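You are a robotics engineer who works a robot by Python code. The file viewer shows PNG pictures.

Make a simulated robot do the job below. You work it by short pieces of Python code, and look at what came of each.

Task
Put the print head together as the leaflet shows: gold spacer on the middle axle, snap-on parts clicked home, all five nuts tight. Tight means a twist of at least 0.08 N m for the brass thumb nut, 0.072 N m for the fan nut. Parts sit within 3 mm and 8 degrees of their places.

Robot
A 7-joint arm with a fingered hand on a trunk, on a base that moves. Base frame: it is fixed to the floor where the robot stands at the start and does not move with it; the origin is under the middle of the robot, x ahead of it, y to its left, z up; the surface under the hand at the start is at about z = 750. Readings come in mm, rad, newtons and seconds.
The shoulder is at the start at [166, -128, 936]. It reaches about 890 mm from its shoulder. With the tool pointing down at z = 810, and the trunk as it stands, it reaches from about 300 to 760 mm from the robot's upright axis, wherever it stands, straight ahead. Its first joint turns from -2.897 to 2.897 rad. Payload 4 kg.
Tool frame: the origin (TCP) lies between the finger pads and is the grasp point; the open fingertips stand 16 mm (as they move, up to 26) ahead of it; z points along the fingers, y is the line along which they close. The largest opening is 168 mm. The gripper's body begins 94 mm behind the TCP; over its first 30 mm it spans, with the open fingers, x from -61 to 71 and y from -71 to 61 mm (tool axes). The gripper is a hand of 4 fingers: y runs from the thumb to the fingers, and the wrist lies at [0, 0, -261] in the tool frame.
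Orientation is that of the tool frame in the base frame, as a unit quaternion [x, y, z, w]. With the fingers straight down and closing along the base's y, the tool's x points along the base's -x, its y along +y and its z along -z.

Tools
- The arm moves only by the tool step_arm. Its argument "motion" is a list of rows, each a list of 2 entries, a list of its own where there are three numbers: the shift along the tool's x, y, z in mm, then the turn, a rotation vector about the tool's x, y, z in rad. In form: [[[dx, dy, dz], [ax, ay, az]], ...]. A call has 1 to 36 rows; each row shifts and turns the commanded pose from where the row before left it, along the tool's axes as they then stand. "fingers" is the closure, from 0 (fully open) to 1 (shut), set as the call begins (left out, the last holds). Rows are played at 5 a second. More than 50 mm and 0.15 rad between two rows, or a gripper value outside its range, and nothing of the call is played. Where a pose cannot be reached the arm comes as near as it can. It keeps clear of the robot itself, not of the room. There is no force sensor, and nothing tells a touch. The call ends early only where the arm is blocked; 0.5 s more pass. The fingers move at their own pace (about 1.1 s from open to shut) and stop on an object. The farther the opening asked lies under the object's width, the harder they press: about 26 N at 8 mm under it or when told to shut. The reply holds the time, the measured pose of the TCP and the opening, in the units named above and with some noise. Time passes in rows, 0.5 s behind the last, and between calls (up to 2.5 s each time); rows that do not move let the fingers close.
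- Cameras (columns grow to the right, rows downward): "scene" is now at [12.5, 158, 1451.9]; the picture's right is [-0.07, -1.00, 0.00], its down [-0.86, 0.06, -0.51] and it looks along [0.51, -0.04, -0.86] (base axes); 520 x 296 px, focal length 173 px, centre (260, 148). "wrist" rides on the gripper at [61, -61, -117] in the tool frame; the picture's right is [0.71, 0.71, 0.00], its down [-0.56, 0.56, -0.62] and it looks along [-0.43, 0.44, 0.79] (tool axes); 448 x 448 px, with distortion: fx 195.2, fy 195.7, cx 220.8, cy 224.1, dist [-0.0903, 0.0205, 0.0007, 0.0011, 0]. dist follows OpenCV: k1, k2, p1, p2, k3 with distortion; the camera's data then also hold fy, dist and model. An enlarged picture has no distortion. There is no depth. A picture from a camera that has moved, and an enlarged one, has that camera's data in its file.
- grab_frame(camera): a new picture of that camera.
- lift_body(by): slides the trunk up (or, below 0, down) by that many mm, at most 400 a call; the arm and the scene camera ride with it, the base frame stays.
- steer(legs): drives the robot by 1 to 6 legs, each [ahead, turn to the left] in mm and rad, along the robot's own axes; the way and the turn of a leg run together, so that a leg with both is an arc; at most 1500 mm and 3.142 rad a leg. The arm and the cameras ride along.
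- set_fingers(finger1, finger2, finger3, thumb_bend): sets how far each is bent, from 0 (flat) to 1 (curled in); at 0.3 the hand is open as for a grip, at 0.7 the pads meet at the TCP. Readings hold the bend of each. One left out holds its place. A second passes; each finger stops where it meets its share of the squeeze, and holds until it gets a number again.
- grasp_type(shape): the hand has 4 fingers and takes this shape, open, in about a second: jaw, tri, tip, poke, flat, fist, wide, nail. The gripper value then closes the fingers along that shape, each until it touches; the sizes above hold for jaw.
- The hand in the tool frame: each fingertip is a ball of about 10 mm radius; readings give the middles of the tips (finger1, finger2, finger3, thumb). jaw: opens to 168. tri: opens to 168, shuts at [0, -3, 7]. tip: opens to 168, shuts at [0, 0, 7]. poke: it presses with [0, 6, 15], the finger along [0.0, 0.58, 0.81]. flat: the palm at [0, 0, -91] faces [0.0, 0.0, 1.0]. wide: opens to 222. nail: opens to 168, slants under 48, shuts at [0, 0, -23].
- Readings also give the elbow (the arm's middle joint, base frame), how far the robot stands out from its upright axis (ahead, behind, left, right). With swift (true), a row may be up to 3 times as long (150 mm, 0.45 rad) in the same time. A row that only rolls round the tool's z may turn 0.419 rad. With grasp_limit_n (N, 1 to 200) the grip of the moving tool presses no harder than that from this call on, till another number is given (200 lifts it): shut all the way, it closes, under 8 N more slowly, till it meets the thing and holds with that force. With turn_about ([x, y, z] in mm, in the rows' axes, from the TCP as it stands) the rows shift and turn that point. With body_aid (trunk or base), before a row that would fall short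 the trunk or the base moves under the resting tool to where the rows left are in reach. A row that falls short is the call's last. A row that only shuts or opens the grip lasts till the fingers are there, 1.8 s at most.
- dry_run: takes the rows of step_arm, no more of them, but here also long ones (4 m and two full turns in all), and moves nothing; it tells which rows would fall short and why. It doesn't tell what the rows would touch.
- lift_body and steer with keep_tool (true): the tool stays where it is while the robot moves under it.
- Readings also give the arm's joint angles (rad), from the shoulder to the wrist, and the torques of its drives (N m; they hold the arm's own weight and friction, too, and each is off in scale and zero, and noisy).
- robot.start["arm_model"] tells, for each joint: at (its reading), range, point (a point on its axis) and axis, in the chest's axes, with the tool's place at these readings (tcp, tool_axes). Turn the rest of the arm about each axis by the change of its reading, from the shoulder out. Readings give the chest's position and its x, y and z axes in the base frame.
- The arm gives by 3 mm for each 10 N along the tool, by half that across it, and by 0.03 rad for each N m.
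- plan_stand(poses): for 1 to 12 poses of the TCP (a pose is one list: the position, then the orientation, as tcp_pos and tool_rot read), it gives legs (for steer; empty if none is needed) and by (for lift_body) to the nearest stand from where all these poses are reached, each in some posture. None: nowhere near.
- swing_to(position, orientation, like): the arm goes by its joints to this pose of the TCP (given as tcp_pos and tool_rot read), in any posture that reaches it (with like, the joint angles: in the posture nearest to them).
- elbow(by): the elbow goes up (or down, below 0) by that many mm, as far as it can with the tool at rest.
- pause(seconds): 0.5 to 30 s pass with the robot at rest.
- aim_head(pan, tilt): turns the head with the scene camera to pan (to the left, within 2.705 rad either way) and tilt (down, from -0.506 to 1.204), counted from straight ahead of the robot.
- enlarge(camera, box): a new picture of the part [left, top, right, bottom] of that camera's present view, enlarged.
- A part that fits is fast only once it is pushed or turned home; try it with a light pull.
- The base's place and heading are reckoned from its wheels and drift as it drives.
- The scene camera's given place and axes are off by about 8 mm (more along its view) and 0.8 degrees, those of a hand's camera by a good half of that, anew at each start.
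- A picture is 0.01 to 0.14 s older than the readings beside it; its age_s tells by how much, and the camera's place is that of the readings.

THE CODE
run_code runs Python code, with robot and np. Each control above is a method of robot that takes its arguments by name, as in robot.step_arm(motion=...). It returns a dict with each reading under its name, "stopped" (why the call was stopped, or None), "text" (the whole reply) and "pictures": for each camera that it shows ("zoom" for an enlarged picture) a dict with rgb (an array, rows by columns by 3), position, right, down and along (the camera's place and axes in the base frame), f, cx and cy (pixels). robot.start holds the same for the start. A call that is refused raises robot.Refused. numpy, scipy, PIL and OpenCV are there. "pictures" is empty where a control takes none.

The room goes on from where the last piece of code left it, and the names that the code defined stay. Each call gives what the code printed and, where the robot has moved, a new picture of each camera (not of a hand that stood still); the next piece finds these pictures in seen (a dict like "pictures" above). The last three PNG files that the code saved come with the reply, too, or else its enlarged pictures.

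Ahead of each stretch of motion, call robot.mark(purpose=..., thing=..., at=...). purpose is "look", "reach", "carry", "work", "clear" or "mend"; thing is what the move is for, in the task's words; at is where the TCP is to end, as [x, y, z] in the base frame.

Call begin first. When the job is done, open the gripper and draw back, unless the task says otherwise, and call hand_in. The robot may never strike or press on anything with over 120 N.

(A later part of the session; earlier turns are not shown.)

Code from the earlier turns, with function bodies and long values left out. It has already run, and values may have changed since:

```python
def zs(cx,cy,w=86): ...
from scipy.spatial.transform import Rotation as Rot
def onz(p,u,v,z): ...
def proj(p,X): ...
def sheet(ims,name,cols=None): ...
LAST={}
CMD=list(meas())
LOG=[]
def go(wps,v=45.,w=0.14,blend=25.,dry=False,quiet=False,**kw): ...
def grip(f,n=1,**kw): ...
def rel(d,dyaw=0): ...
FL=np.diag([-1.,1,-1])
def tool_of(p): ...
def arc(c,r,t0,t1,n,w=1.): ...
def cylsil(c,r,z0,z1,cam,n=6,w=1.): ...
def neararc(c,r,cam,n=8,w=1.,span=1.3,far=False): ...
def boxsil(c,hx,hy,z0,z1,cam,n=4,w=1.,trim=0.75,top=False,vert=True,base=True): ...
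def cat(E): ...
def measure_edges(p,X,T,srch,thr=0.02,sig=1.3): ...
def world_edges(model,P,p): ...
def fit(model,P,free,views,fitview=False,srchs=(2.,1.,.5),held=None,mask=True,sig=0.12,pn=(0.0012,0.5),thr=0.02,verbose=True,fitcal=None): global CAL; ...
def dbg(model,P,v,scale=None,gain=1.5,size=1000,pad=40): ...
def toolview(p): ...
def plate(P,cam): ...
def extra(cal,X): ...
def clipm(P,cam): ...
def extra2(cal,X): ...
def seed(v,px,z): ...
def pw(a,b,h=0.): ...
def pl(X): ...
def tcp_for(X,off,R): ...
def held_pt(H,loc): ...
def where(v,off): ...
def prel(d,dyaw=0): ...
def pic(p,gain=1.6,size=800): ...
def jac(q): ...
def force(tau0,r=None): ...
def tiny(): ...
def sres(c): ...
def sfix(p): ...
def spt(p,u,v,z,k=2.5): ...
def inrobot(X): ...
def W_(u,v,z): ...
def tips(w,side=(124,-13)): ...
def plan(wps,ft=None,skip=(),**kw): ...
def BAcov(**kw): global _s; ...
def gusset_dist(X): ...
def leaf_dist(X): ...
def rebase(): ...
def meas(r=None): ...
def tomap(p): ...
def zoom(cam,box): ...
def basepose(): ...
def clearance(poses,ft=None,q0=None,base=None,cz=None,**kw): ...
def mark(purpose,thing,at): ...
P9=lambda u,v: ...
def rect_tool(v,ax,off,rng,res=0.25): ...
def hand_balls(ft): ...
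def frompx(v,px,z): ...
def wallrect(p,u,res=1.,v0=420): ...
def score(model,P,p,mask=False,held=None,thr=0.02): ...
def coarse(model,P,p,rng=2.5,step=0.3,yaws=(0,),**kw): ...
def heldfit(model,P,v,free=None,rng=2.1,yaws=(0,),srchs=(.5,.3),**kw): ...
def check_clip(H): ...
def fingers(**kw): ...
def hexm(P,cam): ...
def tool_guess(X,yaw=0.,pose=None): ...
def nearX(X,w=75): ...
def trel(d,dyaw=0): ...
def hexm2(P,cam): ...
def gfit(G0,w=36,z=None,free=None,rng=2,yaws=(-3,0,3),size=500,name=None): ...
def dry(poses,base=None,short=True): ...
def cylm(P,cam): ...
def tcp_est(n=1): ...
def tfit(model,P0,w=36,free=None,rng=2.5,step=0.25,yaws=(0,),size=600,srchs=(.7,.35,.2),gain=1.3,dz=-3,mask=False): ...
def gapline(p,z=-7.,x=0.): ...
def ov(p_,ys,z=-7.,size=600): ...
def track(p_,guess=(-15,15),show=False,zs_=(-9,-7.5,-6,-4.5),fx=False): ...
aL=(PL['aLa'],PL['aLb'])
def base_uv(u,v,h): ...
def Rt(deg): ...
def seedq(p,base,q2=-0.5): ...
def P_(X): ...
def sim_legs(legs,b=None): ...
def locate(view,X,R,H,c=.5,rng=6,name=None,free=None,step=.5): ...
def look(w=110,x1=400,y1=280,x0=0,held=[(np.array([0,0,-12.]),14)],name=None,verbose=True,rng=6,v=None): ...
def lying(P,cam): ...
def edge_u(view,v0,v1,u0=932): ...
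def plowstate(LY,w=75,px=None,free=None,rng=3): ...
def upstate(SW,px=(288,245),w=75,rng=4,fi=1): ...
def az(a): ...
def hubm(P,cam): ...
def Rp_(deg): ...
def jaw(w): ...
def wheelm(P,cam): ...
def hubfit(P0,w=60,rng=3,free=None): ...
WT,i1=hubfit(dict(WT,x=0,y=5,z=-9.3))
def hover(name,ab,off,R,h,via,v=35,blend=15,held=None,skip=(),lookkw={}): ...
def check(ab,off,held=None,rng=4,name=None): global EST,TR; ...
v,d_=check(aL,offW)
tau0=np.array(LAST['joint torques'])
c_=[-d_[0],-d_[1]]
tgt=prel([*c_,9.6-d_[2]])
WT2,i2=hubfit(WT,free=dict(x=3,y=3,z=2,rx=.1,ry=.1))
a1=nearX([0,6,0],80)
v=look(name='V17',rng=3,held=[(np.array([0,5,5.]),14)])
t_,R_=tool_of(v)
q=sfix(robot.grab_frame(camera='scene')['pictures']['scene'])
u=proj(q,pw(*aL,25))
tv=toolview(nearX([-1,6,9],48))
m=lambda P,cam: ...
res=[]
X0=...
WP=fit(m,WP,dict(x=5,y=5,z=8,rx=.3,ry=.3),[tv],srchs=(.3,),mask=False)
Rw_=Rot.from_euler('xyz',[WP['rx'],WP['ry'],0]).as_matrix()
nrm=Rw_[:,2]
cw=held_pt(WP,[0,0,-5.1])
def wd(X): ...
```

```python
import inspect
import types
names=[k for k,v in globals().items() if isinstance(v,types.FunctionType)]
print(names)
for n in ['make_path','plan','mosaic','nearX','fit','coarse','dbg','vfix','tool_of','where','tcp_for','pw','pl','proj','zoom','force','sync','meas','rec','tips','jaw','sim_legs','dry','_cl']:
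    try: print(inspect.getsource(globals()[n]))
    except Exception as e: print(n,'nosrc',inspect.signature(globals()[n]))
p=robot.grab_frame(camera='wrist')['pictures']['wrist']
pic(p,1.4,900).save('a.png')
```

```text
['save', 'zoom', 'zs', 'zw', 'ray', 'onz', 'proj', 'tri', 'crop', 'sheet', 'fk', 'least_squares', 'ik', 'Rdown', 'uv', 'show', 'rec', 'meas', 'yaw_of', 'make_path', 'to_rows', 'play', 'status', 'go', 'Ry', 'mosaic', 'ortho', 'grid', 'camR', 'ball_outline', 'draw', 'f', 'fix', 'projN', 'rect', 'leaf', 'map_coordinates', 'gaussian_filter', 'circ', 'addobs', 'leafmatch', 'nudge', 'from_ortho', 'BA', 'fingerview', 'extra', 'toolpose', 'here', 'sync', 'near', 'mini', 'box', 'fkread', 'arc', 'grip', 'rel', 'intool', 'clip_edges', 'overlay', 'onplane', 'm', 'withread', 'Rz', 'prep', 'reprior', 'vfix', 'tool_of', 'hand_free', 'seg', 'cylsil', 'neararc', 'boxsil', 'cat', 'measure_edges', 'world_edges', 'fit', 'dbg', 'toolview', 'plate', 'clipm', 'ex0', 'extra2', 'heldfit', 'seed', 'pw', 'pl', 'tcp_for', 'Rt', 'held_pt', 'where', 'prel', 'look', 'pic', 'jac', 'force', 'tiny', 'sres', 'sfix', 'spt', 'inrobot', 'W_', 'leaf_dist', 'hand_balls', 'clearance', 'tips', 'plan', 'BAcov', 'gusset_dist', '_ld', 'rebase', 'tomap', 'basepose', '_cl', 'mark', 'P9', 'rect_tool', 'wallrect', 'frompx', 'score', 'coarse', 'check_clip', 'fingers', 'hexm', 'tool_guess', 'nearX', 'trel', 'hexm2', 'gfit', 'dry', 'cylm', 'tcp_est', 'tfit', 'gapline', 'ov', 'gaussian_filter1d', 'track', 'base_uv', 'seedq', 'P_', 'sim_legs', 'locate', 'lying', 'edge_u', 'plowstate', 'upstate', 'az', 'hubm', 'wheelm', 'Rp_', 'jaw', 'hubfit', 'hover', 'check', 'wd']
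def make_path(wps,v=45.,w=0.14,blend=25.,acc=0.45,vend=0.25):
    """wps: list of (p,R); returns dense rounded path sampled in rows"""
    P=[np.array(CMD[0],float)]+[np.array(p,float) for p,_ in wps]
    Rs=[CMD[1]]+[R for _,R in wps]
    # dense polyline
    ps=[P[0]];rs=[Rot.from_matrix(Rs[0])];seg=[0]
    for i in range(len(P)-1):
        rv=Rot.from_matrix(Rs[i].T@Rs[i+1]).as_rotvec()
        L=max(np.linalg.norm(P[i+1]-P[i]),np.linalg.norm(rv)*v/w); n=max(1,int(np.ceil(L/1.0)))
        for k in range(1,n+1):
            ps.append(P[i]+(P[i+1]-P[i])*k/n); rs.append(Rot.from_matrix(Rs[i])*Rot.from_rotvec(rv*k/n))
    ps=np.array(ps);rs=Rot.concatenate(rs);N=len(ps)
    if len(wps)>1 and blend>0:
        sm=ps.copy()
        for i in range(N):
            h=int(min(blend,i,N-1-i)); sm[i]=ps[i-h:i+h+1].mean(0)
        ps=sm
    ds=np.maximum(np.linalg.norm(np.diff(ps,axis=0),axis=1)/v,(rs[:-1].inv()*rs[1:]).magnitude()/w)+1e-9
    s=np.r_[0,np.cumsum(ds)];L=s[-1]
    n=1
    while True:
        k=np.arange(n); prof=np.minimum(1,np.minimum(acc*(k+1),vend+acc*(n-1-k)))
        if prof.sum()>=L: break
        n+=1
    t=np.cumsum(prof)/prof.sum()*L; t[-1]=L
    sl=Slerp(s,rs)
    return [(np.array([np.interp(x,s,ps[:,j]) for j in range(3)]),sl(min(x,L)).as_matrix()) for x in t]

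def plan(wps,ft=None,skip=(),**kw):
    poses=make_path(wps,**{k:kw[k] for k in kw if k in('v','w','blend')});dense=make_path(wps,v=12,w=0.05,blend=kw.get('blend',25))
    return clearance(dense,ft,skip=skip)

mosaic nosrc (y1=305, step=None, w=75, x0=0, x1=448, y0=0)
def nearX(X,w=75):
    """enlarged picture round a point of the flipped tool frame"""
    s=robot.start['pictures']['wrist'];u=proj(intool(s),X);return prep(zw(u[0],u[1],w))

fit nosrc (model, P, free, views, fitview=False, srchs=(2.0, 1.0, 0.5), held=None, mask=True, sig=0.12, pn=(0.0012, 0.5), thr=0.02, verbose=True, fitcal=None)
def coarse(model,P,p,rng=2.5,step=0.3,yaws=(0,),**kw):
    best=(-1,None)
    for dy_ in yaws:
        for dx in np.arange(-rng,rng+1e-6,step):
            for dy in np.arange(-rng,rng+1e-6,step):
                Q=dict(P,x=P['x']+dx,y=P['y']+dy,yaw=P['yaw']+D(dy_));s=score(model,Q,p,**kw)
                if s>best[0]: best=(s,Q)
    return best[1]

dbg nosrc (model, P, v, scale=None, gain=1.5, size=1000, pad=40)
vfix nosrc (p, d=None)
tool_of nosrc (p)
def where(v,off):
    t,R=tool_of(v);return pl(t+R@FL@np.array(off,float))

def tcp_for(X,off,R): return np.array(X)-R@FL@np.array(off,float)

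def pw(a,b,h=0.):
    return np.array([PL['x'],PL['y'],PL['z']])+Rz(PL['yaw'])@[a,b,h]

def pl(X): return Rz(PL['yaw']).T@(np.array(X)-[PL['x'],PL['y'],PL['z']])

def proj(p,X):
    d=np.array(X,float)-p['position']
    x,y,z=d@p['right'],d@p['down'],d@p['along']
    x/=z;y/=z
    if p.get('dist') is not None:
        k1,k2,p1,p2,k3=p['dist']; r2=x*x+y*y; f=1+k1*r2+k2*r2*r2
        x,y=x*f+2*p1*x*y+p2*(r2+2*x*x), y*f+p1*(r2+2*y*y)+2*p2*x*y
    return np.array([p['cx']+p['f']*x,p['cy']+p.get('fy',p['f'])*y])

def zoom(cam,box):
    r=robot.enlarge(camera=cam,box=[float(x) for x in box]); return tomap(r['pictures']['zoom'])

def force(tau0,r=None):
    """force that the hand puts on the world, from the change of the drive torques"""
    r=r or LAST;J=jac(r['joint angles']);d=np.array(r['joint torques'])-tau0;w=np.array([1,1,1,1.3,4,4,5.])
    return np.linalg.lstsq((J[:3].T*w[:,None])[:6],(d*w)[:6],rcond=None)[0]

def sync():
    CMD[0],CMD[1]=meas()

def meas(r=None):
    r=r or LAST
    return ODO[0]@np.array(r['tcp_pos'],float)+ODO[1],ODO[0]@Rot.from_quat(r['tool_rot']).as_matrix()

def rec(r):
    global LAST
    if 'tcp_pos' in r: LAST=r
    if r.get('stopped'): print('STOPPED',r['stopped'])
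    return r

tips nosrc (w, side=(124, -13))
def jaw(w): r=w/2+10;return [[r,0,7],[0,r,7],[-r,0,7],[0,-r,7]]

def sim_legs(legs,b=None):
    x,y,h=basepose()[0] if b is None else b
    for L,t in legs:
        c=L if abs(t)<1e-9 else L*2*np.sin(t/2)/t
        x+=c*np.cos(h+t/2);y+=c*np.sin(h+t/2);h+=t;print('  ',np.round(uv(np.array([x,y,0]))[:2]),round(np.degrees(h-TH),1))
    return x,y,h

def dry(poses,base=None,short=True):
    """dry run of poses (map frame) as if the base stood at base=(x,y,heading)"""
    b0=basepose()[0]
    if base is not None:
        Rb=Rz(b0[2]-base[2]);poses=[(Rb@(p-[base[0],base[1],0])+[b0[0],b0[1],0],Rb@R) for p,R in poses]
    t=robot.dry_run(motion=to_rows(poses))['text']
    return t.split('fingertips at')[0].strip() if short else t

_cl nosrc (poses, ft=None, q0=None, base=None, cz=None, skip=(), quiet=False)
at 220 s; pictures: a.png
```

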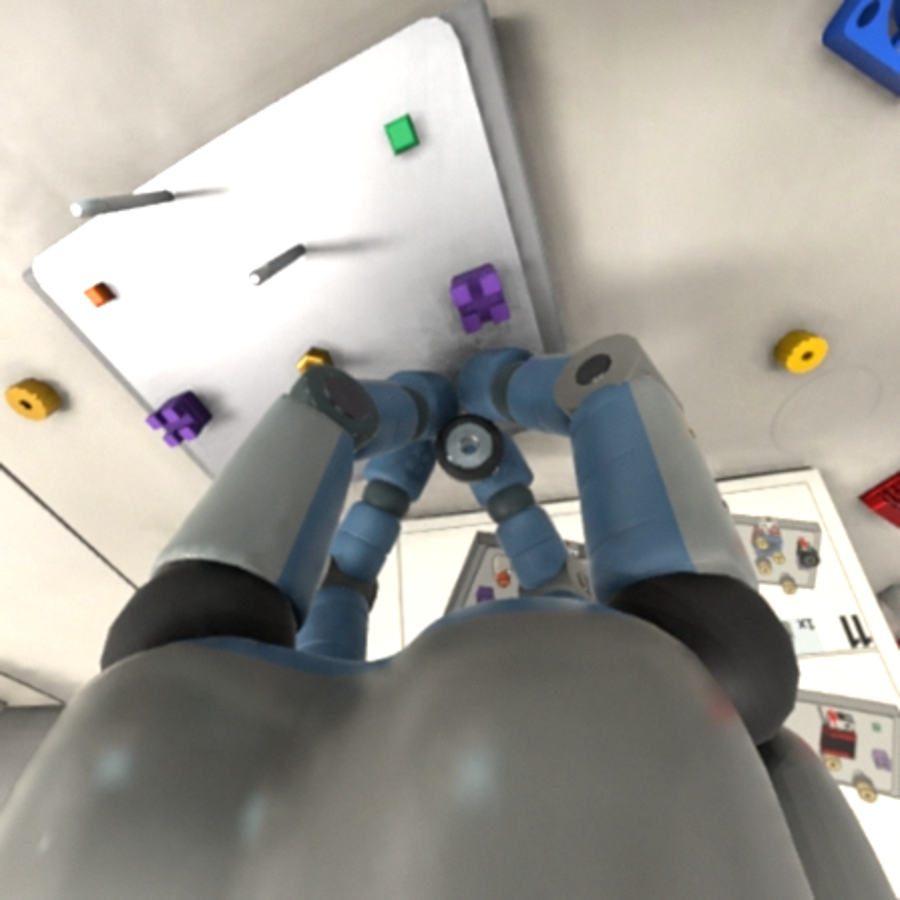

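```python
print(LAST['bend'],LAST['fingertips'])
for l in LOG[-5:]:
    print(l[0],pl(l[1]).round(2),(l[3][0]-l[1]).round(2),l[4])
t=rel([0,0,6]);mark('mend','wheel',t[0]);go([t],v=1.2)
print(LAST['bend'],LAST['fingertips'])
v=nearX([0,3,3],100);pic(v,1.5,800).save('a.png')
```

```text
[0.66, 0.65, 0.66, 0.7] [[19.5, -0.1, 6.6], [-0.2, 20.8, 6.6], [-18.0, 0.5, 7.5], [-0.1, -7.0, 7.2]]
213.8 [ 72.65 143.67  -5.  ] [-0.93 -0.46 -0.6 ] [1.489, -2.058, 0.661, 2.166, 0.005, 0.318, -0.042]
215.4 [ 72.65 143.67  -5.  ] [-0.93 -1.66 -0.5 ] [1.487, -2.058, 0.665, 2.164, 0.005, 0.316, -0.04]
216.3 [ 72.65 143.67   3.  ] [ 0.57 -1.06 -0.7 ] [1.487, -2.056, 0.634, 2.173, 0.005, 0.337, -0.042]
218.1 [35.43 41.05 56.3 ] [ 1.6  -0.01  1.9 ] [1.684, -1.895, 0.393, 2.316, 0.002, 0.433, -0.4]
219.8 [34.67 40.85 28.47] [-0.46 -0.27 -1.37] [1.672, -1.885, 0.494, 2.318, 0.003, 0.332, -0.396]
t 221.4 tcp [533.7 -95.6 807.9] err [ 0.7 -0.3 -0.5] roterr mrad [-3. -1.  1.] yaw -62.9 w 0.1
   q [1.67, -1.883, 0.471, 2.321, 0.003, 0.351, -0.398] tau [0.05, -0.41, -10.62, -2.43, 0.04, 0.23, -0.08] cz 1108.5 tips [0.2, 18.1, 5.8] [-0.4, -5.6, 7.9]
[0.68, 0.66, 0.68, 0.7] [[12.9, 0.1, 9.2], [0.2, 18.1, 5.8], [-13.2, -0.7, 8.7], [-0.4, -5.6, 7.9]]
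at 221 s; pictures: scene, wrist, a.png
```

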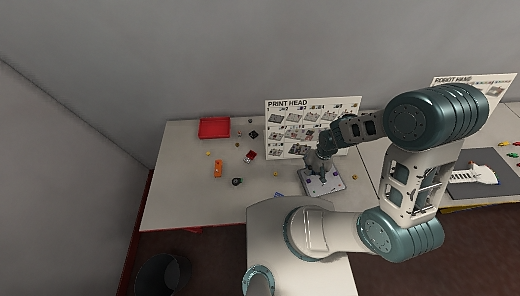

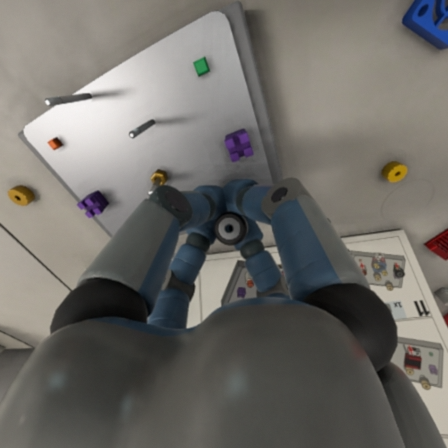

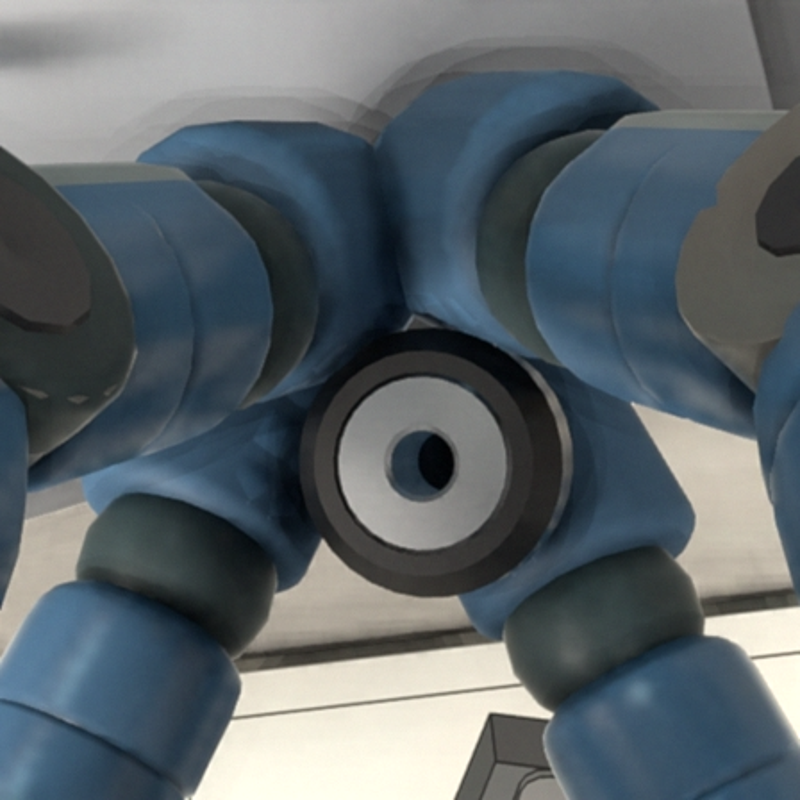

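```python
print(WP)
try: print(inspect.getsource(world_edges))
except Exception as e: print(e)
tv=toolview(v)
print({k:(np.round(tv[k],3) if k in('position','right','down','along') else tv[k]) for k in tv if k in('position','right','down','along','f','cx','cy','dist')}, tv['rgb'].shape)
```

```text
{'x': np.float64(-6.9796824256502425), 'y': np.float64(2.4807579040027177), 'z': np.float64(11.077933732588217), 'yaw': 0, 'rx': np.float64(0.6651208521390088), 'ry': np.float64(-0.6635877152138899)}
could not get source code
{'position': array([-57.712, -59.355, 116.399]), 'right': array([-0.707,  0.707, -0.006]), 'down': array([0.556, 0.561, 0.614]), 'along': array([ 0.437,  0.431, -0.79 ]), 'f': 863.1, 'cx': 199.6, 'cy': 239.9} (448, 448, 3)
at 221 s; pictures: none, as the robot has not moved
```

```python
img=tv['rgb'].astype(float)
from scipy.optimize import least_squares as LS
def rayt(tv,u):
    d=tv['along']+tv['right']*(u[0]-tv['cx'])/tv['f']+tv['down']*(u[1]-tv['cy'])/tv['f'];return d/np.linalg.norm(d)
def wheel_pose(P):
    n=Rot.from_rotvec([P['rx'],P['ry'],0]).apply([0,0,1.]);return n,np.array([P['x'],P['y'],P['z']])-5.1*n
print(wheel_pose(WP))
s=448/800
c=np.array([421.5,463])*s; 
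dist=7.57*tv['f']/(86*s)
X=tv['position']+rayt(tv,c)*dist;print(dist,X)
def wm2(P,cam):
    return [arc((0,0,0),7.57,0,2*np.pi,32),arc((0,0,0),9.7,0,2*np.pi,24),arc((0,0,0),2.9,0,2*np.pi,12),arc((0,0,-10.2),2.9,0,2*np.pi,12)]
for rx,ry in [(.75,-.2),(.3,-.7)]:
    P0=dict(x=X[0],y=X[1],z=X[2],yaw=0,rx=rx,ry=ry)
    n,cn=wheel_pose(P0)
    print(n,proj(tv,X-10.2*n)/s)
```

```text
(array([-0.57 , -0.571,  0.59 ]), array([-4.072,  5.395,  8.068]))
135.6658430232558 [-0.827  4.766 11.243]
[-0.181 -0.677  0.714] [455.718 465.286]
[-0.634 -0.272  0.724] [389.824 467.23 ]
at 221 s; pictures: none, as the robot has not moved
```

```python
P0=dict(x=X[0],y=X[1],z=X[2],yaw=0,rx=.72,ry=-.22)
Pf=fit(wm2,P0,dict(x=3,y=3,z=3,rx=.3,ry=.3),[tv],srchs=(.7,.35,.2),mask=False)
print(Pf,wheel_pose(Pf))
dbg(wm2,Pf,tv,size=700,gain=1.5,pad=100).save('a.png')
print(pl(tcp_est()[0]) if isinstance(tcp_est(),tuple) else pl(tcp_est()))
```

```text
view 0 edges 74/80 inl 69 mad 0.064
   x=-1.50(0.14) y=3.88(0.17) z=12.59(0.27) rx=37.46(0.46) ry=-15.38(0.56)
{'x': np.float64(-1.5028406039184983), 'y': np.float64(3.878970660068414), 'z': np.float64(12.585612331616307), 'yaw': 0, 'rx': np.float64(0.6538716860897079), 'ry': np.float64(-0.2685057767769454)} (array([-0.247, -0.601,  0.76 ]), array([-0.245,  6.943,  8.708]))
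[34.797 40.649 34.211]
at 221 s; pictures: a.png
```

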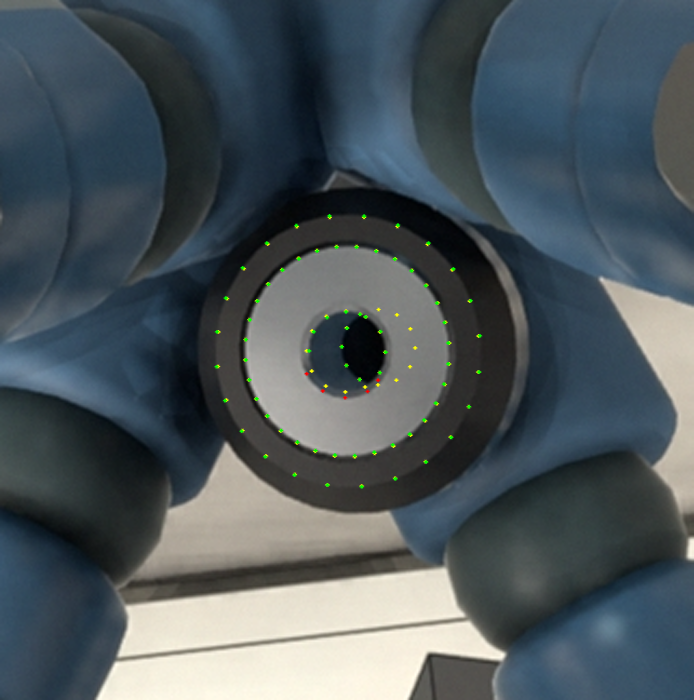

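```python
print(len(LOG))
prev=None
for l in LOG[-75:]:
    d=l[1]-prev[1] if prev else np.zeros(3)
    dq=np.array(l[4])-np.array(prev[4]) if prev else np.zeros(7)
    print('%6.1f'%l[0],'d',np.round(d,1),'err',(l[3][0]-l[1]).round(1),'dq',(1000*dq).round().astype(int),'tau',np.round(l[5][:4],1))
    prev=l
print(np.round(jac(LAST['joint angles']),2))
```

```text
.2 -44.1] err [-0.4 -1.1 -0.3] dq [  16 -771   66  197    5 -271 2192] tau [  0.6  -0.5 -11.1  -1.5]
 100.2 d [  2.7   0.8 -12. ] err [-0.7 -1.   0.6] dq [-12   5  44 -17   0 -28   7] tau [-0.6 -1.2 -9.8 -1. ]
 101.3 d [0. 0. 0.] err [-0.1 -0.2  0.6] dq [ 0 -2  0  2  0 -1  0] tau [-0.1 -0.5 -9.5 -0.9]
 102.2 d [ 0.  0. 12.] err [-1.5  0.1 -1.5] dq [ -4   4 -44  10  -1  33   0] tau [ -0.2  -0.4 -11.1  -2. ]
 103.7 d [0. 0. 0.] err [-1.4  0.1 -1.3] dq [0 0 0 0 0 0 0] tau [  0.4  -0.4 -10.8  -1.9]
 104.4 d [ -3.7   3.4 -11.2] err [-0.7 -1.2 -1.3] dq [ -1  -9  37   5   0 -38  12] tau [ -0.1  -0.1 -10.2  -1.8]
 105.6 d [0. 0. 0.] err [-0.2 -1.6 -1.8] dq [ 0  0  2 -1  0 -4 -2] tau [  0.1  -0.6 -10.8  -1.2]
 106.5 d [ 0.   0.  -1.2] err [-1.2 -2.6  0.5] dq [0 2 1 0 0 0 0] tau [ -0.   -0.7 -10.   -1.5]
 108.1 d [0. 0. 6.] err [-1.2 -1.2  1.2] dq [ -2   0 -22   7   0  16   0] tau [  0.1  -0.5 -10.6  -1.6]
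 108.6 d [ 0.3  0.3 -5. ] err [-1.3 -1.1  0.2] dq [ -2   0  19  -6   1 -14   6] tau [ -0.2  -0.9 -10.4  -1.1]
 109.4 d [0. 0. 0.] err [-1.3 -0.9  0.3] dq [-2  0 -2  2 -1  0  0] tau [ -0.1  -0.2 -10.1  -1.6]
 109.9 d [0.  0.  1.3] err [ 0.5 -0.9 -0.8] dq [ 0  0 -3  0  0  2  0] tau [ -0.   -0.6 -11.   -1.3]
 110.5 d [0. 0. 4.] err [-0.2 -0.6 -0.8] dq [ -1  -4 -18   5   0  13   3] tau [ -0.2  -0.4 -10.6  -1.3]
 113.8 d [  19.3 -181.6   54.7] err [ 0.7 -0.8  0.1] dq [  83  521  -42 -289   -5  339 -859] tau [  0.2  -1.  -12.7  -3.3]
 115.0 d [-0.5  0.6 -9. ] err [1.3 0.4 0.4] dq [ -3   0  23   5   1 -30   4] tau [  0.1  -0.6 -12.4  -3.2]
 116.3 d [  0.    0.  -23.5] err [ 0.  -0.9  1.1] dq [-10  12  66  -2   0 -69 -11] tau [ 0.7 -0.7 -9.8 -1.3]
 117.6 d [0. 0. 0.] err [-0.1 -0.1 -0.3] dq [ 0 -2  4  2  0 -4  2] tau [  0.1  -0.6 -13.   -3. ]
 119.4 d [-31.3  -9.9 204.9] err [-0.9  0.4  0.8] dq [  41   35 -562  -73   -3  637  -73] tau [-0.2 -0.1 -8.5 -5.7]
 131.5 d [ 325.7 -176.8  -10. ] err [ 1.5 -2.3 -0.8] dq [ -923   714   742 -1076     5   330   248] tau [  0.2  -0.5 -17.5  -5.6]
 134.4 d [  13.    -3.8 -210.7] err [-0.4 -1.4 -1.9] dq [-401  515  256  316    0 -571 -114] tau [  0.6  -1.  -18.2  -4.7]
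 135.4 d [  0.3   1.8 -10. ] err [ 0.4 -2.1 -2. ] dq [ -6   0  23  -5   0 -19   4] tau [ -0.3  -0.6 -17.6  -4.8]
 136.5 d [0. 0. 0.] err [ 0.3 -2.  -2. ] dq [ 2  0 -2  2  0  0  0] tau [  0.2  -0.5 -17.4  -5. ]
 137.6 d [0. 0. 6.] err [ 0.1 -1.  -0.9] dq [  0   0 -14   5   0  11   0] tau [  0.2  -0.3 -17.8  -4.8]
 139.1 d [0. 0. 0.] err [ 0.2 -1.  -0.9] dq [0 0 0 0 0 0 0] tau [  0.1  -0.5 -18.   -4.9]
 139.8 d [ 0.2  1.3 -6.4] err [-1.2 -0.9 -1.1] dq [ -3   1  16  -5   0 -11   2] tau [ -0.3  -0.5 -18.2  -4.4]
 141.8 d [0. 0. 0.] err [-1.1 -0.9 -1. ] dq [ 0  0 -2  2  0 -2  0] tau [  0.2  -0.5 -17.1  -4.2]
 142.6 d [0. 0. 0.] err [-1.3 -0.8 -1. ] dq [ 0  0  2 -2  0  2  0] tau [  0.1  -0.6 -17.   -4.5]
 143.2 d [0.  0.  1.2] err [ 0.4 -0.6 -1.4] dq [ 0  0 -4  2  0  0  0] tau [  0.1  -0.6 -18.1  -4.3]
 143.8 d [0. 0. 5.] err [ 0.4 -2.3 -2.5] dq [  0   0 -12   5   0   7   0] tau [  0.1  -0.7 -17.8  -4.6]
 148.4 d [-300.1   96.6   57.6] err [-0.1 -3.7 -1.7] dq [ 691 -876 -783 1257    2 -468  183] tau [ 0.7 -0.3 -8.2 -2.1]
 151.5 d [290.  -86.3 172.3] err [-1.4 -1.9 -0.4] dq [ -409   494   434 -1475     8  1041   -96] tau [  0.8  -1.  -17.1  -5.7]
 155.7 d [   0.3   -5.1 -105. ] err [-0.2 -2.3 -1.6] dq [-160  218   63  265   -7 -330  -51] tau [  0.4  -0.7 -17.1  -5.2]
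 157.2 d [  -0.5  -11.  -110. ] err [ 0.1 -1.8 -2.3] dq [ -54   93  239  -14    4 -225  346] tau [  0.3  -0.7 -18.2  -4.8]
 163.2 d [-0.6 -4.   0. ] err [-0.8 -1.8 -1.1] dq [ 10  -7   2  -7   0   3 -75] tau [ -0.2  -0.1 -17.7  -5. ]
 166.1 d [  2.2   2.7 -19.3] err [-0.3 -2.1 -1.3] dq [-12   9  49 -19   0 -28   3] tau [  0.2  -1.1 -18.4  -4.3]
 168.0 d [-3.9 28.2 -1.3] err [ 0.  -0.8  0.2] dq [  44 -109  -39   89    0  -52   65] tau [  0.3  -0.7 -17.5  -4.5]
 169.5 d [-2.  18.5 -1.3] err [ 0.2 -1.5 -0.8] dq [-11 -24 -24  57   0 -35  35] tau [  0.4  -0.7 -16.   -3.3]
 170.5 d [ 2.  -0.3 24. ] err [-0.9 -1.4 -0.9] dq [  12  -12  -58   14    0   43 -102] tau [ -0.4  -0.4 -17.   -4.8]
 171.8 d [0. 0. 0.] err [-0.4 -1.3 -0.9] dq [-1  0  2  0  0  0  2] tau [  0.2  -0.5 -17.2  -4.3]
 173.1 d [  2.4 -26.9  -2.8] err [-1.6 -2.2 -1.2] dq [  29   17   54  -99   -4   44 -310] tau [ -0.2  -0.6 -17.6  -4.7]
 174.1 d [  0.3   0.6 -16.3] err [-1.  -2.1 -0.2] dq [ -7   5  38 -11   0 -31   3] tau [ -0.4  -1.  -18.2  -4.9]
 175.7 d [0. 0. 0.] err [-0.8 -1.9 -0.2] dq [-1  2  2 -3  0  5 -2] tau [  0.   -0.6 -17.7  -4.5]
 177.6 d [0. 0. 0.] err [-0.8 -1.9 -0.1] dq [0 0 0 0 0 0 0] tau [  0.   -0.6 -17.7  -4.2]
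 178.5 d [ 8.5 -4.6 -4.6] err [-0.4 -2.4 -0.9] dq [-20  28  44 -70   0  28  -8] tau [ -0.1  -0.2 -17.8  -4.5]
 180.1 d [0. 0. 0.] err [-0.5 -2.6 -0.9] dq [ 0 -2 -2  2  0 -4  0] tau [ -0.   -0.3 -17.2  -4.5]
 181.0 d [0. 0. 0.] err [-0.5 -2.6 -0.9] dq [0 0 0 0 0 0 0] tau [ -0.1  -0.6 -17.4  -4.3]
 182.2 d [0. 0. 4.] err [-0.3 -2.1 -0.6] dq [ 0  0 -9  3  0  7  0] tau [  0.   -0.4 -18.   -4.9]
 184.2 d [-15.1 -75.3  11. ] err [-1.  -2.1 -1.8] dq [  30  112   65 -176   -1  112 -140] tau [ -0.5  -0.3 -18.5  -5.5]
 185.4 d [ 0.   0.  -5.3] err [-0.3 -1.2 -1.4] dq [-3  4 12 -5  1 -7  0] tau [  0.1  -0.3 -17.7  -4.6]
 186.0 d [ 0.  0. -2.] err [-0.4 -0.9  0.6] dq [ 0  0  4 -2  0 -2  0] tau [ -0.   -0.4 -17.7  -4.7]
 186.5 d [ 0.   0.  -1.5] err [-2.2 -2.2  1.3] dq [ 0  1  3 -2  0 -3  0] tau [  0.1  -0.4 -17.4  -4.2]
 187.6 d [ 0.  0. 10.] err [-1.6 -2.3 -0.8] dq [  0  -1 -24  13   0  14   0] tau [ -0.3  -0.4 -18.3  -4.8]
 189.3 d [  4.1  32.  100.4] err [-2.4 -1.7 -2. ] dq [  22  -88 -259  111   -1  152  115] tau [ -0.1  -0.6 -17.9  -5.1]
 194.4 d [-288.7  132.4  -56. ] err [ 1.2 -1.3 -1.7] dq [ 604 -843 -565 1285   -2 -718  241] tau [-0.  -0.3 -9.2 -2.4]
 195.5 d [-0.7 -2.5 -6. ] err [ 2.  -0.3 -2. ] dq [ 124 -138   77  -84    0    6   14] tau [  0.3  -0.  -10.2  -2.4]
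 196.5 d [ -0.6  -0.5 -10. ] err [-0.5 -0.4 -1.1] dq [ -2   7  36   2   0 -37  -5] tau [ 0.2 -0.1 -9.9 -2.5]
 197.6 d [  0.   0. -16.] err [-0.4 -1.1 -0.3] dq [ -3   7  63  -7   0 -56  -4] tau [ -0.2  -0.4 -10.3  -2.1]
 198.9 d [0. 0. 0.] err [-0.3 -1.  -0.1] dq [ 0  0 -2  0  0  0  0] tau [  0.1  -0.6 -10.4  -2.2]
 201.6 d [-41.8  44.5  -3.5] err [ 1.  -0.8 -0.4] dq [ 323 -464   25  -23    2   -3 -780] tau [  0.6  -1.  -10.8  -1.6]
 202.3 d [ 0.6 -1.2 -0.6] err [-0.  -0.2 -0.5] dq [ 0  5  3 -2  0 -2 -5] tau [  0.1  -0.7 -11.   -1.8]
 204.1 d [0. 0. 0.] err [0.5 0.  0.1] dq [ 0  0 -3  2  1  3  0] tau [ -0.1  -0.7 -10.3  -1.8]
 204.7 d [0. 0. 0.] err [ 0.1  0.1 -0. ] dq [ -19   18   -5   14   -1  -10 -180] tau [-0.3 -0.4 -9.4 -1. ]
 206.1 d [0. 0. 0.] err [-0.   0.7 -1.1] dq [-2 -2  3 -2  1 -2  2] tau [  0.   -0.2 -10.3  -2.2]
 207.7 d [ 56.3 140.1  46.9] err [-1.4  0.6  1. ] dq [-239 -272  -96 -148    4  250  605] tau [  0.6  -0.3 -11.   -3.2]
 211.2 d [0. 0. 0.] err [-1.3  0.3  0.9] dq [ 1  0  0  0 -2 -2 -5] tau [  0.3  -0.4 -10.8  -3.3]
 212.5 d [  5.  10. -54.] err [-1.1  0.2 -1. ] dq [ -26   -4  194  -47    0 -147   32] tau [  0.3  -0.8 -12.   -2.5]
 213.8 d [  2.3   0.1 -16.9] err [-0.9 -0.5 -0.6] dq [-10  14  57 -14   0 -43  -4] tau [  0.4  -0.5 -12.2  -1.8]
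 215.4 d [0. 0. 0.] err [-0.9 -1.7 -0.5] dq [-2  0  4 -2  0 -2  2] tau [  0.2  -0.4 -12.6  -1.9]
 216.3 d [0. 0. 8.] err [ 0.6 -1.1 -0.7] dq [  0   2 -31   9   0  21  -2] tau [ -0.   -0.3 -11.9  -2.3]
 218.1 d [ -31.4 -104.5   53.3] err [ 1.6 -0.   1.9] dq [ 197  161 -241  143   -3   96 -358] tau [ -0.2  -0.8 -10.5  -2.8]
 219.8 d [ -0.7  -0.2 -27.8] err [-0.5 -0.3 -1.4] dq [ -12   10  101    2    1 -101    4] tau [ -0.2  -0.6 -10.6  -2.2]
 221.4 d [0. 0. 6.] err [ 0.7 -0.3 -0.5] dq [ -2   2 -23   3   0  19  -2] tau [  0.   -0.4 -10.6  -2.4]
[[-0.14  0.02 -0.3  -0.52  0.02 -0.26  0.  ]
 [-0.24 -0.28 -0.02 -0.04 -0.32 -0.02 -0.  ]
 [ 0.    0.   -0.28 -0.13  0.    0.   -0.  ]
 [ 0.    0.   -0.07 -0.07 -0.94 -0.07 -0.  ]
 [-0.   -0.    1.    1.   -0.07  1.   -0.  ]
 [-1.   -1.   -0.   -0.   -0.34 -0.   -1.  ]]
at 221 s; pictures: none, as the robot has not moved
```

```python
R=CMD[1].copy()
spot=pw(45,135,0);spot[2]=768.5
wps=[rel([0,0,22]),(np.r_[spot[:2],CMD[0][2]+22],R),(spot+[0,0,10],R),(spot,R)]
w_,q_=plan(wps,ft=LAST['fingertips'],blend=12)
print(w_)
```

```text
clear {'ik': (-0.0, 15), 'arm-leaf': (181.4, 15), 'hand-leaf': (75.4, 15), 'wall': (351.4, 0), 'table': (-3.2, 15), 'aL': (-3.0, 0), 'plate': (6.8, 15)} q [ 1.54 -2.1   0.64  2.25 -0.    0.25 -0.05]
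{'ik': (-0.0, 15), 'arm-leaf': (181.4, 15), 'hand-leaf': (75.4, 15), 'wall': (351.4, 0), 'table': (-3.2, 15), 'aL': (-3.0, 0), 'plate': (6.8, 15)}
at 221 s; pictures: none, as the robot has not moved
```

```python
spot[2]=770
wps=[rel([0,0,24]),(np.r_[spot[:2],CMD[0][2]+24],R),(spot+[0,0,10],R),(spot,R)]
mark('mend','wheel',spot);go(wps,v=18,blend=12)
print(LAST['bend'],LAST['fingertips'])
v=nearX([0,3,3],100);pic(v,1.5,600).save('a.png')
```

```text
t 224.3 tcp [538.6  -1.5 768.5] err [ 0.6 -0.8 -1.5] roterr mrad [-3. -1.  1.] yaw -62.9 w 0.1
   q [1.513, -2.079, 0.623, 2.267, 0.003, 0.251, -0.045] tau [0.17, -0.92, -11.3, -1.38, -0.07, -0.1, -0.04] cz 1107.1 tips [-0.2, 16.0, 5.1] [0.3, -6.0, 7.4]
[0.68, 0.67, 0.68, 0.7] [[11.8, -0.4, 8.1], [-0.2, 16.0, 5.1], [-12.9, 0.6, 8.2], [0.3, -6.0, 7.4]]
at 224 s; pictures: scene, wrist, a.png
```

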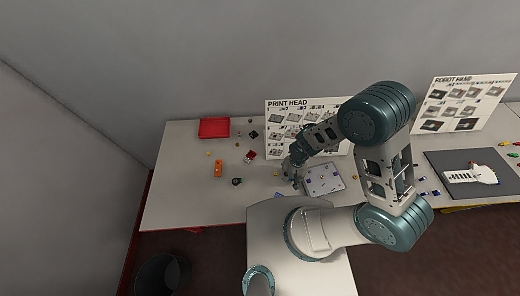

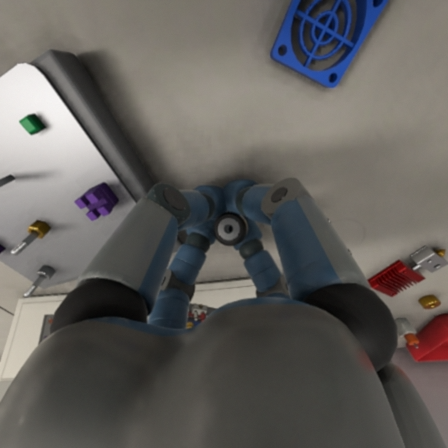

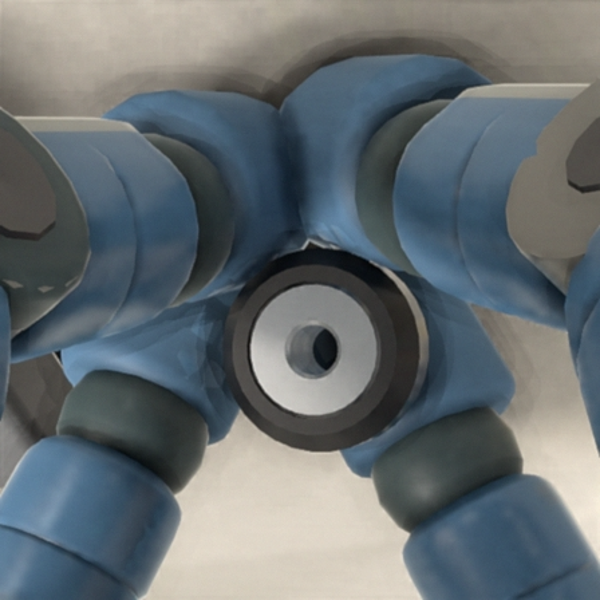

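```python
grip(1-17/168,1)
print(LAST['bend'],LAST['fingertips'])
v=nearX([0,0,-3],100);pic(v,1.5,600).save('a.png')
```

```text
t 225.3 tcp [538.3  -1.5 768.3] err [ 0.3 -0.8 -1.7] roterr mrad [-3. -1.  1.] yaw -62.9 w 17.1
   q [1.513, -2.079, 0.623, 2.269, 0.003, 0.251, -0.045] tau [0.13, -0.42, -11.65, -1.74, -0.06, -0.04, -0.05] cz 1107.1 tips [0.2, 18.1, 6.7] [-0.1, -18.1, 6.4]
[0.66, 0.66, 0.66, 0.66] [[17.9, -0.4, 6.6], [0.2, 18.1, 6.7], [-17.4, -0.6, 7.0], [-0.1, -18.1, 6.4]]
at 225 s; pictures: scene, wrist, a.png
```

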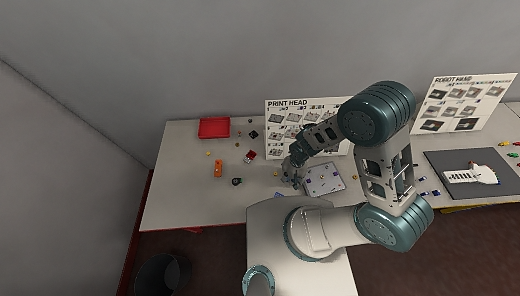

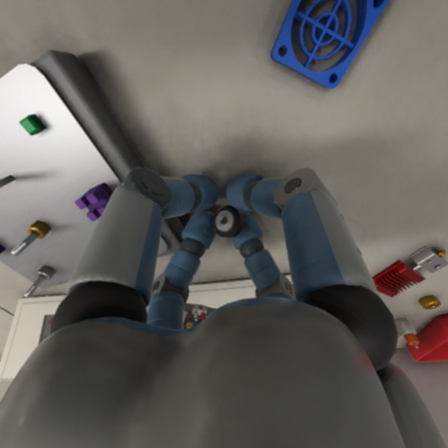

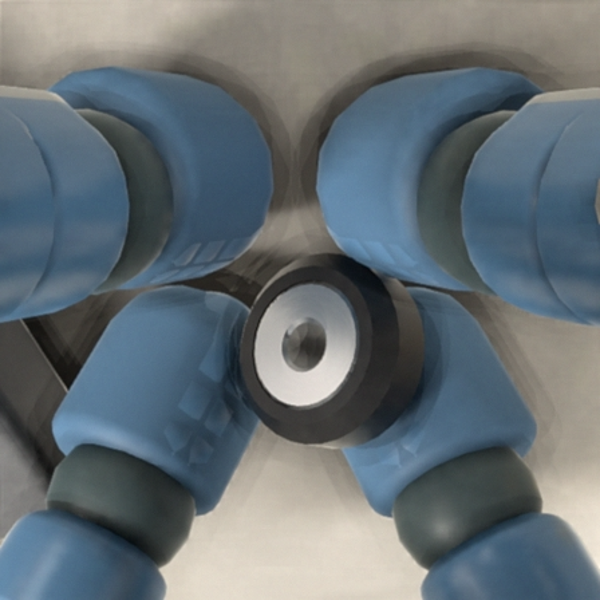

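```python
grip(1-27/168,2)
print(LAST['bend'],LAST['fingertips'])
v=nearX([0,0,-8],100);pic(v,1.5,600).save('a.png')
```

```text
t 226.2 tcp [538.4  -1.5 768.4] err [ 0.4 -0.8 -1.6] roterr mrad [-3. -1.  1.] yaw -62.9 w 26.2
   q [1.513, -2.079, 0.623, 2.269, 0.003, 0.251, -0.045] tau [0.05, -0.41, -11.54, -1.9, -0.05, -0.08, -0.04] cz 1107.1 tips [-0.4, 22.9, 6.2] [0.0, -22.8, 6.0]
[0.64, 0.64, 0.64, 0.64] [[23.3, 0.0, 7.1], [-0.4, 22.9, 6.2], [-23.2, -0.6, 6.4], [0.0, -22.8, 6.0]]
at 226 s; pictures: scene, wrist, a.png
```

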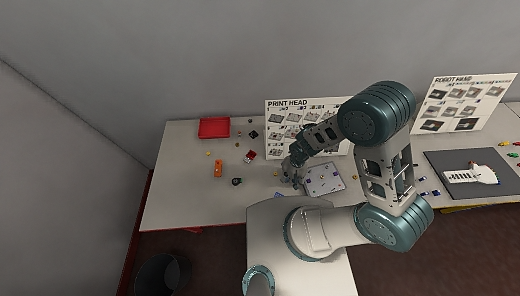

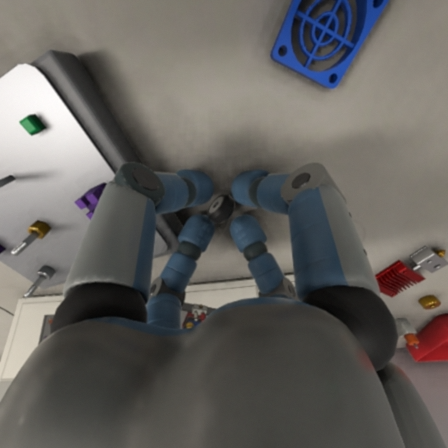

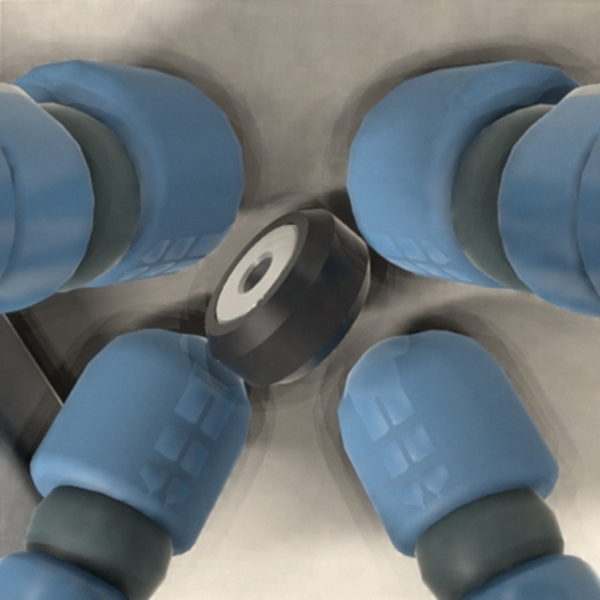

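```python
v=nearX([0,0,-8],80);tv=toolview(v)
def wm3(P,cam):
    return [arc((0,0,0),7.57,0,2*np.pi,32),arc((0,0,0),2.9,0,2*np.pi,12)]
c=proj(toolview(nearX([0,0,-8],100)),[0,0,0])
tv0=toolview(nearX([0,0,-8],100))
d=rayt(tv0,np.array([256,272])*448/600);X=tv0['position']+d*((-8.3-tv0['position'][2])/d[2]);print(X)
Pf=fit(wm3,dict(x=X[0],y=X[1],z=X[2],yaw=0,rx=1.57,ry=0),dict(x=3,y=3,z=1,yaw=.3,rx=.05),[tv],srchs=(.7,.35,.2),mask=False)
dbg(wm3,Pf,tv,size=600,gain=1.5,pad=100).save('a.png')
```

```text
[ 0.892 -7.008 -8.3  ]
  view 0 edges 42/44 inl 39 mad 0.066
   x=1.09(0.32) y=-7.00(0.28) z=-8.52(0.68) yaw=1.77(0.36) rx=90.26(0.34)
at 226 s; pictures: a.png
```

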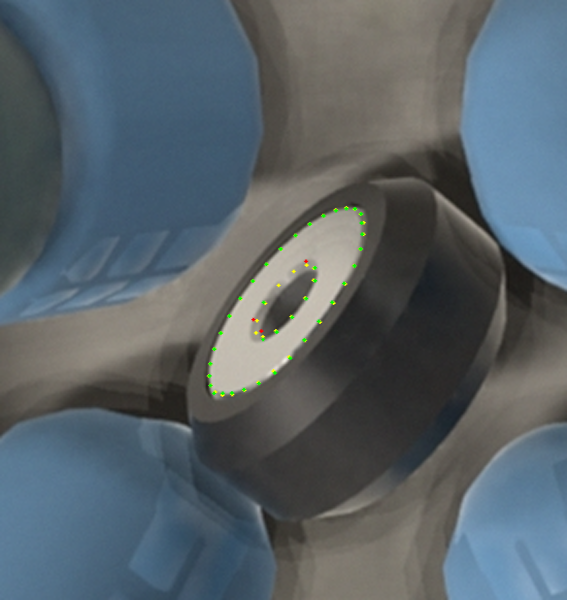

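```python
wps=[trel([1.1,3,11]),trel([1.1,24.5,11])]
mark('mend','wheel',wps[-1][0]);go(wps,v=6,blend=4,fingers=1-36/168)
v=nearX([0,-8,-20],110);pic(v,1.5,600).save('a.png')
```

```text
t 228.2 tcp [561.5   7.8 778.8] err [ 1.2 -1.6 -2.2] roterr mrad [-3. -1.  1.] yaw -62.9 w 35.9
   q [1.463, -2.042, 0.614, 2.208, 0.003, 0.323, -0.03] tau [0.0, -0.24, -11.72, -2.41, -0.04, 0.0, -0.02] cz 1107.1 tips [0.8, 28.1, 7.3] [-0.7, -28.1, 7.4]
at 228 s; pictures: scene, wrist, a.png
```

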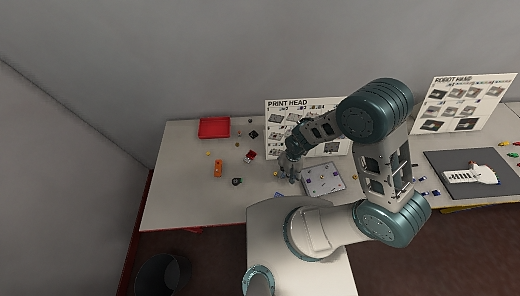

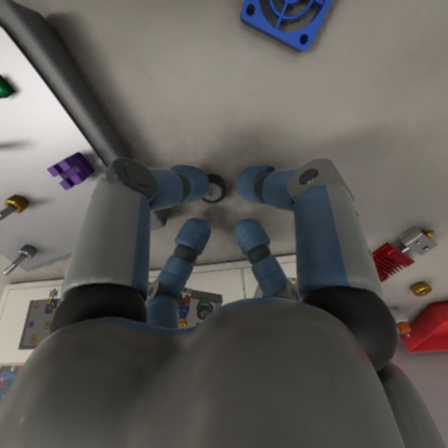

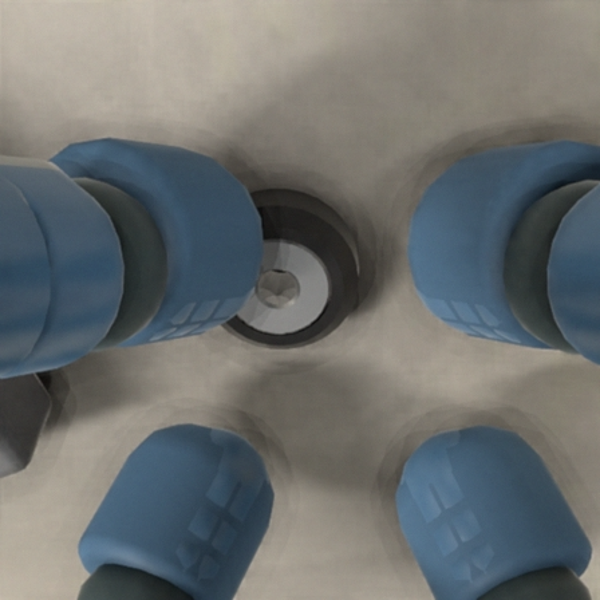

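```python
tv0=toolview(v);d=rayt(tv0,np.array([280,287])*448/600);X=tv0['position']+d*((-20.8-tv0['position'][2])/d[2]);print(X)
Pf,im=hubfit(dict(x=X[0],y=X[1],z=X[2],yaw=0),free=dict(x=3,y=3,z=.4));im.save('a.png')
print(tcp_est(),CMD[0])
```

```text
[  0.478 -12.049 -20.8  ]
  view 0 edges 30/40 inl 30 mad 0.024
   x=0.93(0.14) y=-12.23(0.14) z=-20.59(0.33)
[561.263   7.754 779.072] [560.327   9.414 781.   ]
at 228 s; pictures: a.png
```

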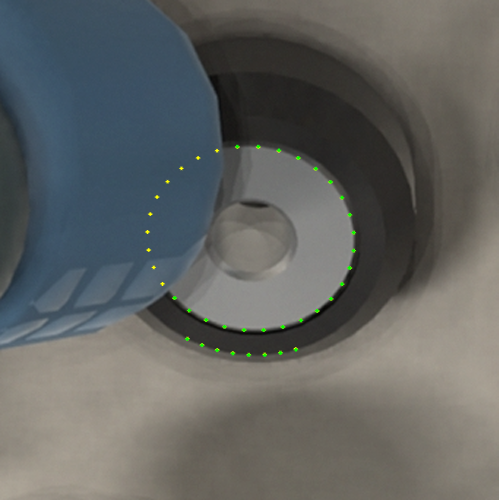

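```python
wps=[trel([0.9,-12.2,-2]),trel([0.9,-12.2,768.2-CMD[0][2]])]
mark('reach','wheel',wps[-1][0]);go(wps,v=8,blend=4)
Pf,im=hubfit(dict(x=0,y=0,z=-9,yaw=0),free=dict(x=3,y=3,z=1));im.save('a.png')
```

```text
t 229.4 tcp [549.3   2.9 766.5] err [-0.6 -0.2 -1.7] roterr mrad [-2.  1.  1.] yaw -62.9 w 36.0
   q [1.478, -2.049, 0.641, 2.239, 0.002, 0.264, -0.038] tau [0.29, -0.81, -10.74, -1.31, 0.01, 0.0, 0.02] cz 1107.2 tips [-0.3, 27.1, 7.1] [-0.7, -28.1, 7.4]
  view 0 edges 40/40 inl 40 mad 0.021
   x=0.01(0.16) y=-0.10(0.16) z=-8.63(0.33)
at 229 s; pictures: scene, wrist, a.png
```

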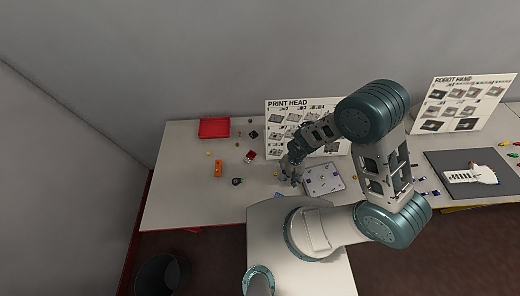

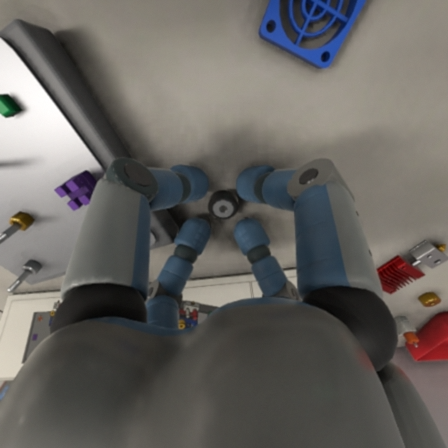

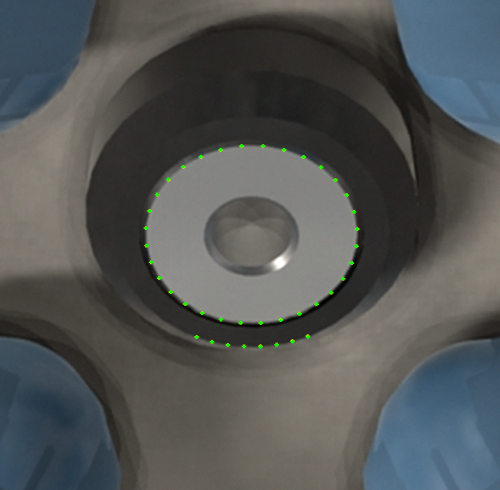

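```python
grip(1.0,5,grasp_limit_n=3);print(LAST['fingertips'])
t=rel([0,0,8]);mark('carry','wheel',t[0]);go([t],v=4);print(LAST['fingertips'])
Pf,im=hubfit(dict(x=0,y=4,z=-9,yaw=0),free=dict(x=3,y=3,z=1.5,rx=.1,ry=.1));im.save('a.png')
```

```text
t 230.8 tcp [549.    2.8 766.3] err [-0.9 -0.3 -1.9] roterr mrad [-4.  0.  1.] yaw -62.9 w 19.6
   q [1.478, -2.051, 0.641, 2.239, 0.003, 0.264, -0.037] tau [-0.07, -0.25, -11.1, -1.88, -0.14, 0.05, -0.06] cz 1107.1 tips [0.3, 19.9, 6.5] [-0.1, -18.7, 6.9]
[[19.9, -0.2, 7.3], [0.3, 19.9, 6.5], [-20.5, -0.2, 6.4], [-0.1, -18.7, 6.9]]
t 232.0 tcp [549.4   1.8 774.9] err [-0.5 -1.3 -1.3] roterr mrad [-3.  2.  1.] yaw -62.9 w 19.6
   q [1.477, -2.049, 0.613, 2.25, 0.003, 0.283, -0.037] tau [0.12, -0.72, -11.89, -1.85, -0.08, 0.02, -0.05] cz 1107.1 tips [0.3, 19.9, 6.5] [-0.1, -18.7, 6.9]
[[19.9, -0.2, 7.3], [0.3, 19.9, 6.5], [-20.5, -0.2, 6.4], [-0.1, -18.7, 6.9]]
Traceback (most recent call last):
  File "code219", line 3, in <module>
    Pf,im=hubfit(dict(x=0,y=4,z=-9,yaw=0),free=dict(x=3,y=3,z=1.5,rx=.1,ry=.1));im.save('a.png')
          ~~~~~~^^^^^^^^^^^^^^^^^^^^^^^^^^^^^^^^^^^^^^^^^^^^^^^^^^^^^^^^^^^^^^^
  File "code199", line 3, in hubfit
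    return tfit(m,P0,w=w,rng=rng,step=.4,free=free or dict(x=3,y=3,z=1.),size=500)
  File "code122", line 13, in tfit
    Pf=fit(model,Pc,free or dict(x=3,y=3,z=1),[tv],srchs=srchs,mask=mask)
KeyError: 'rx'
at 232 s; pictures: scene, wrist, 1166_zoom.png
```

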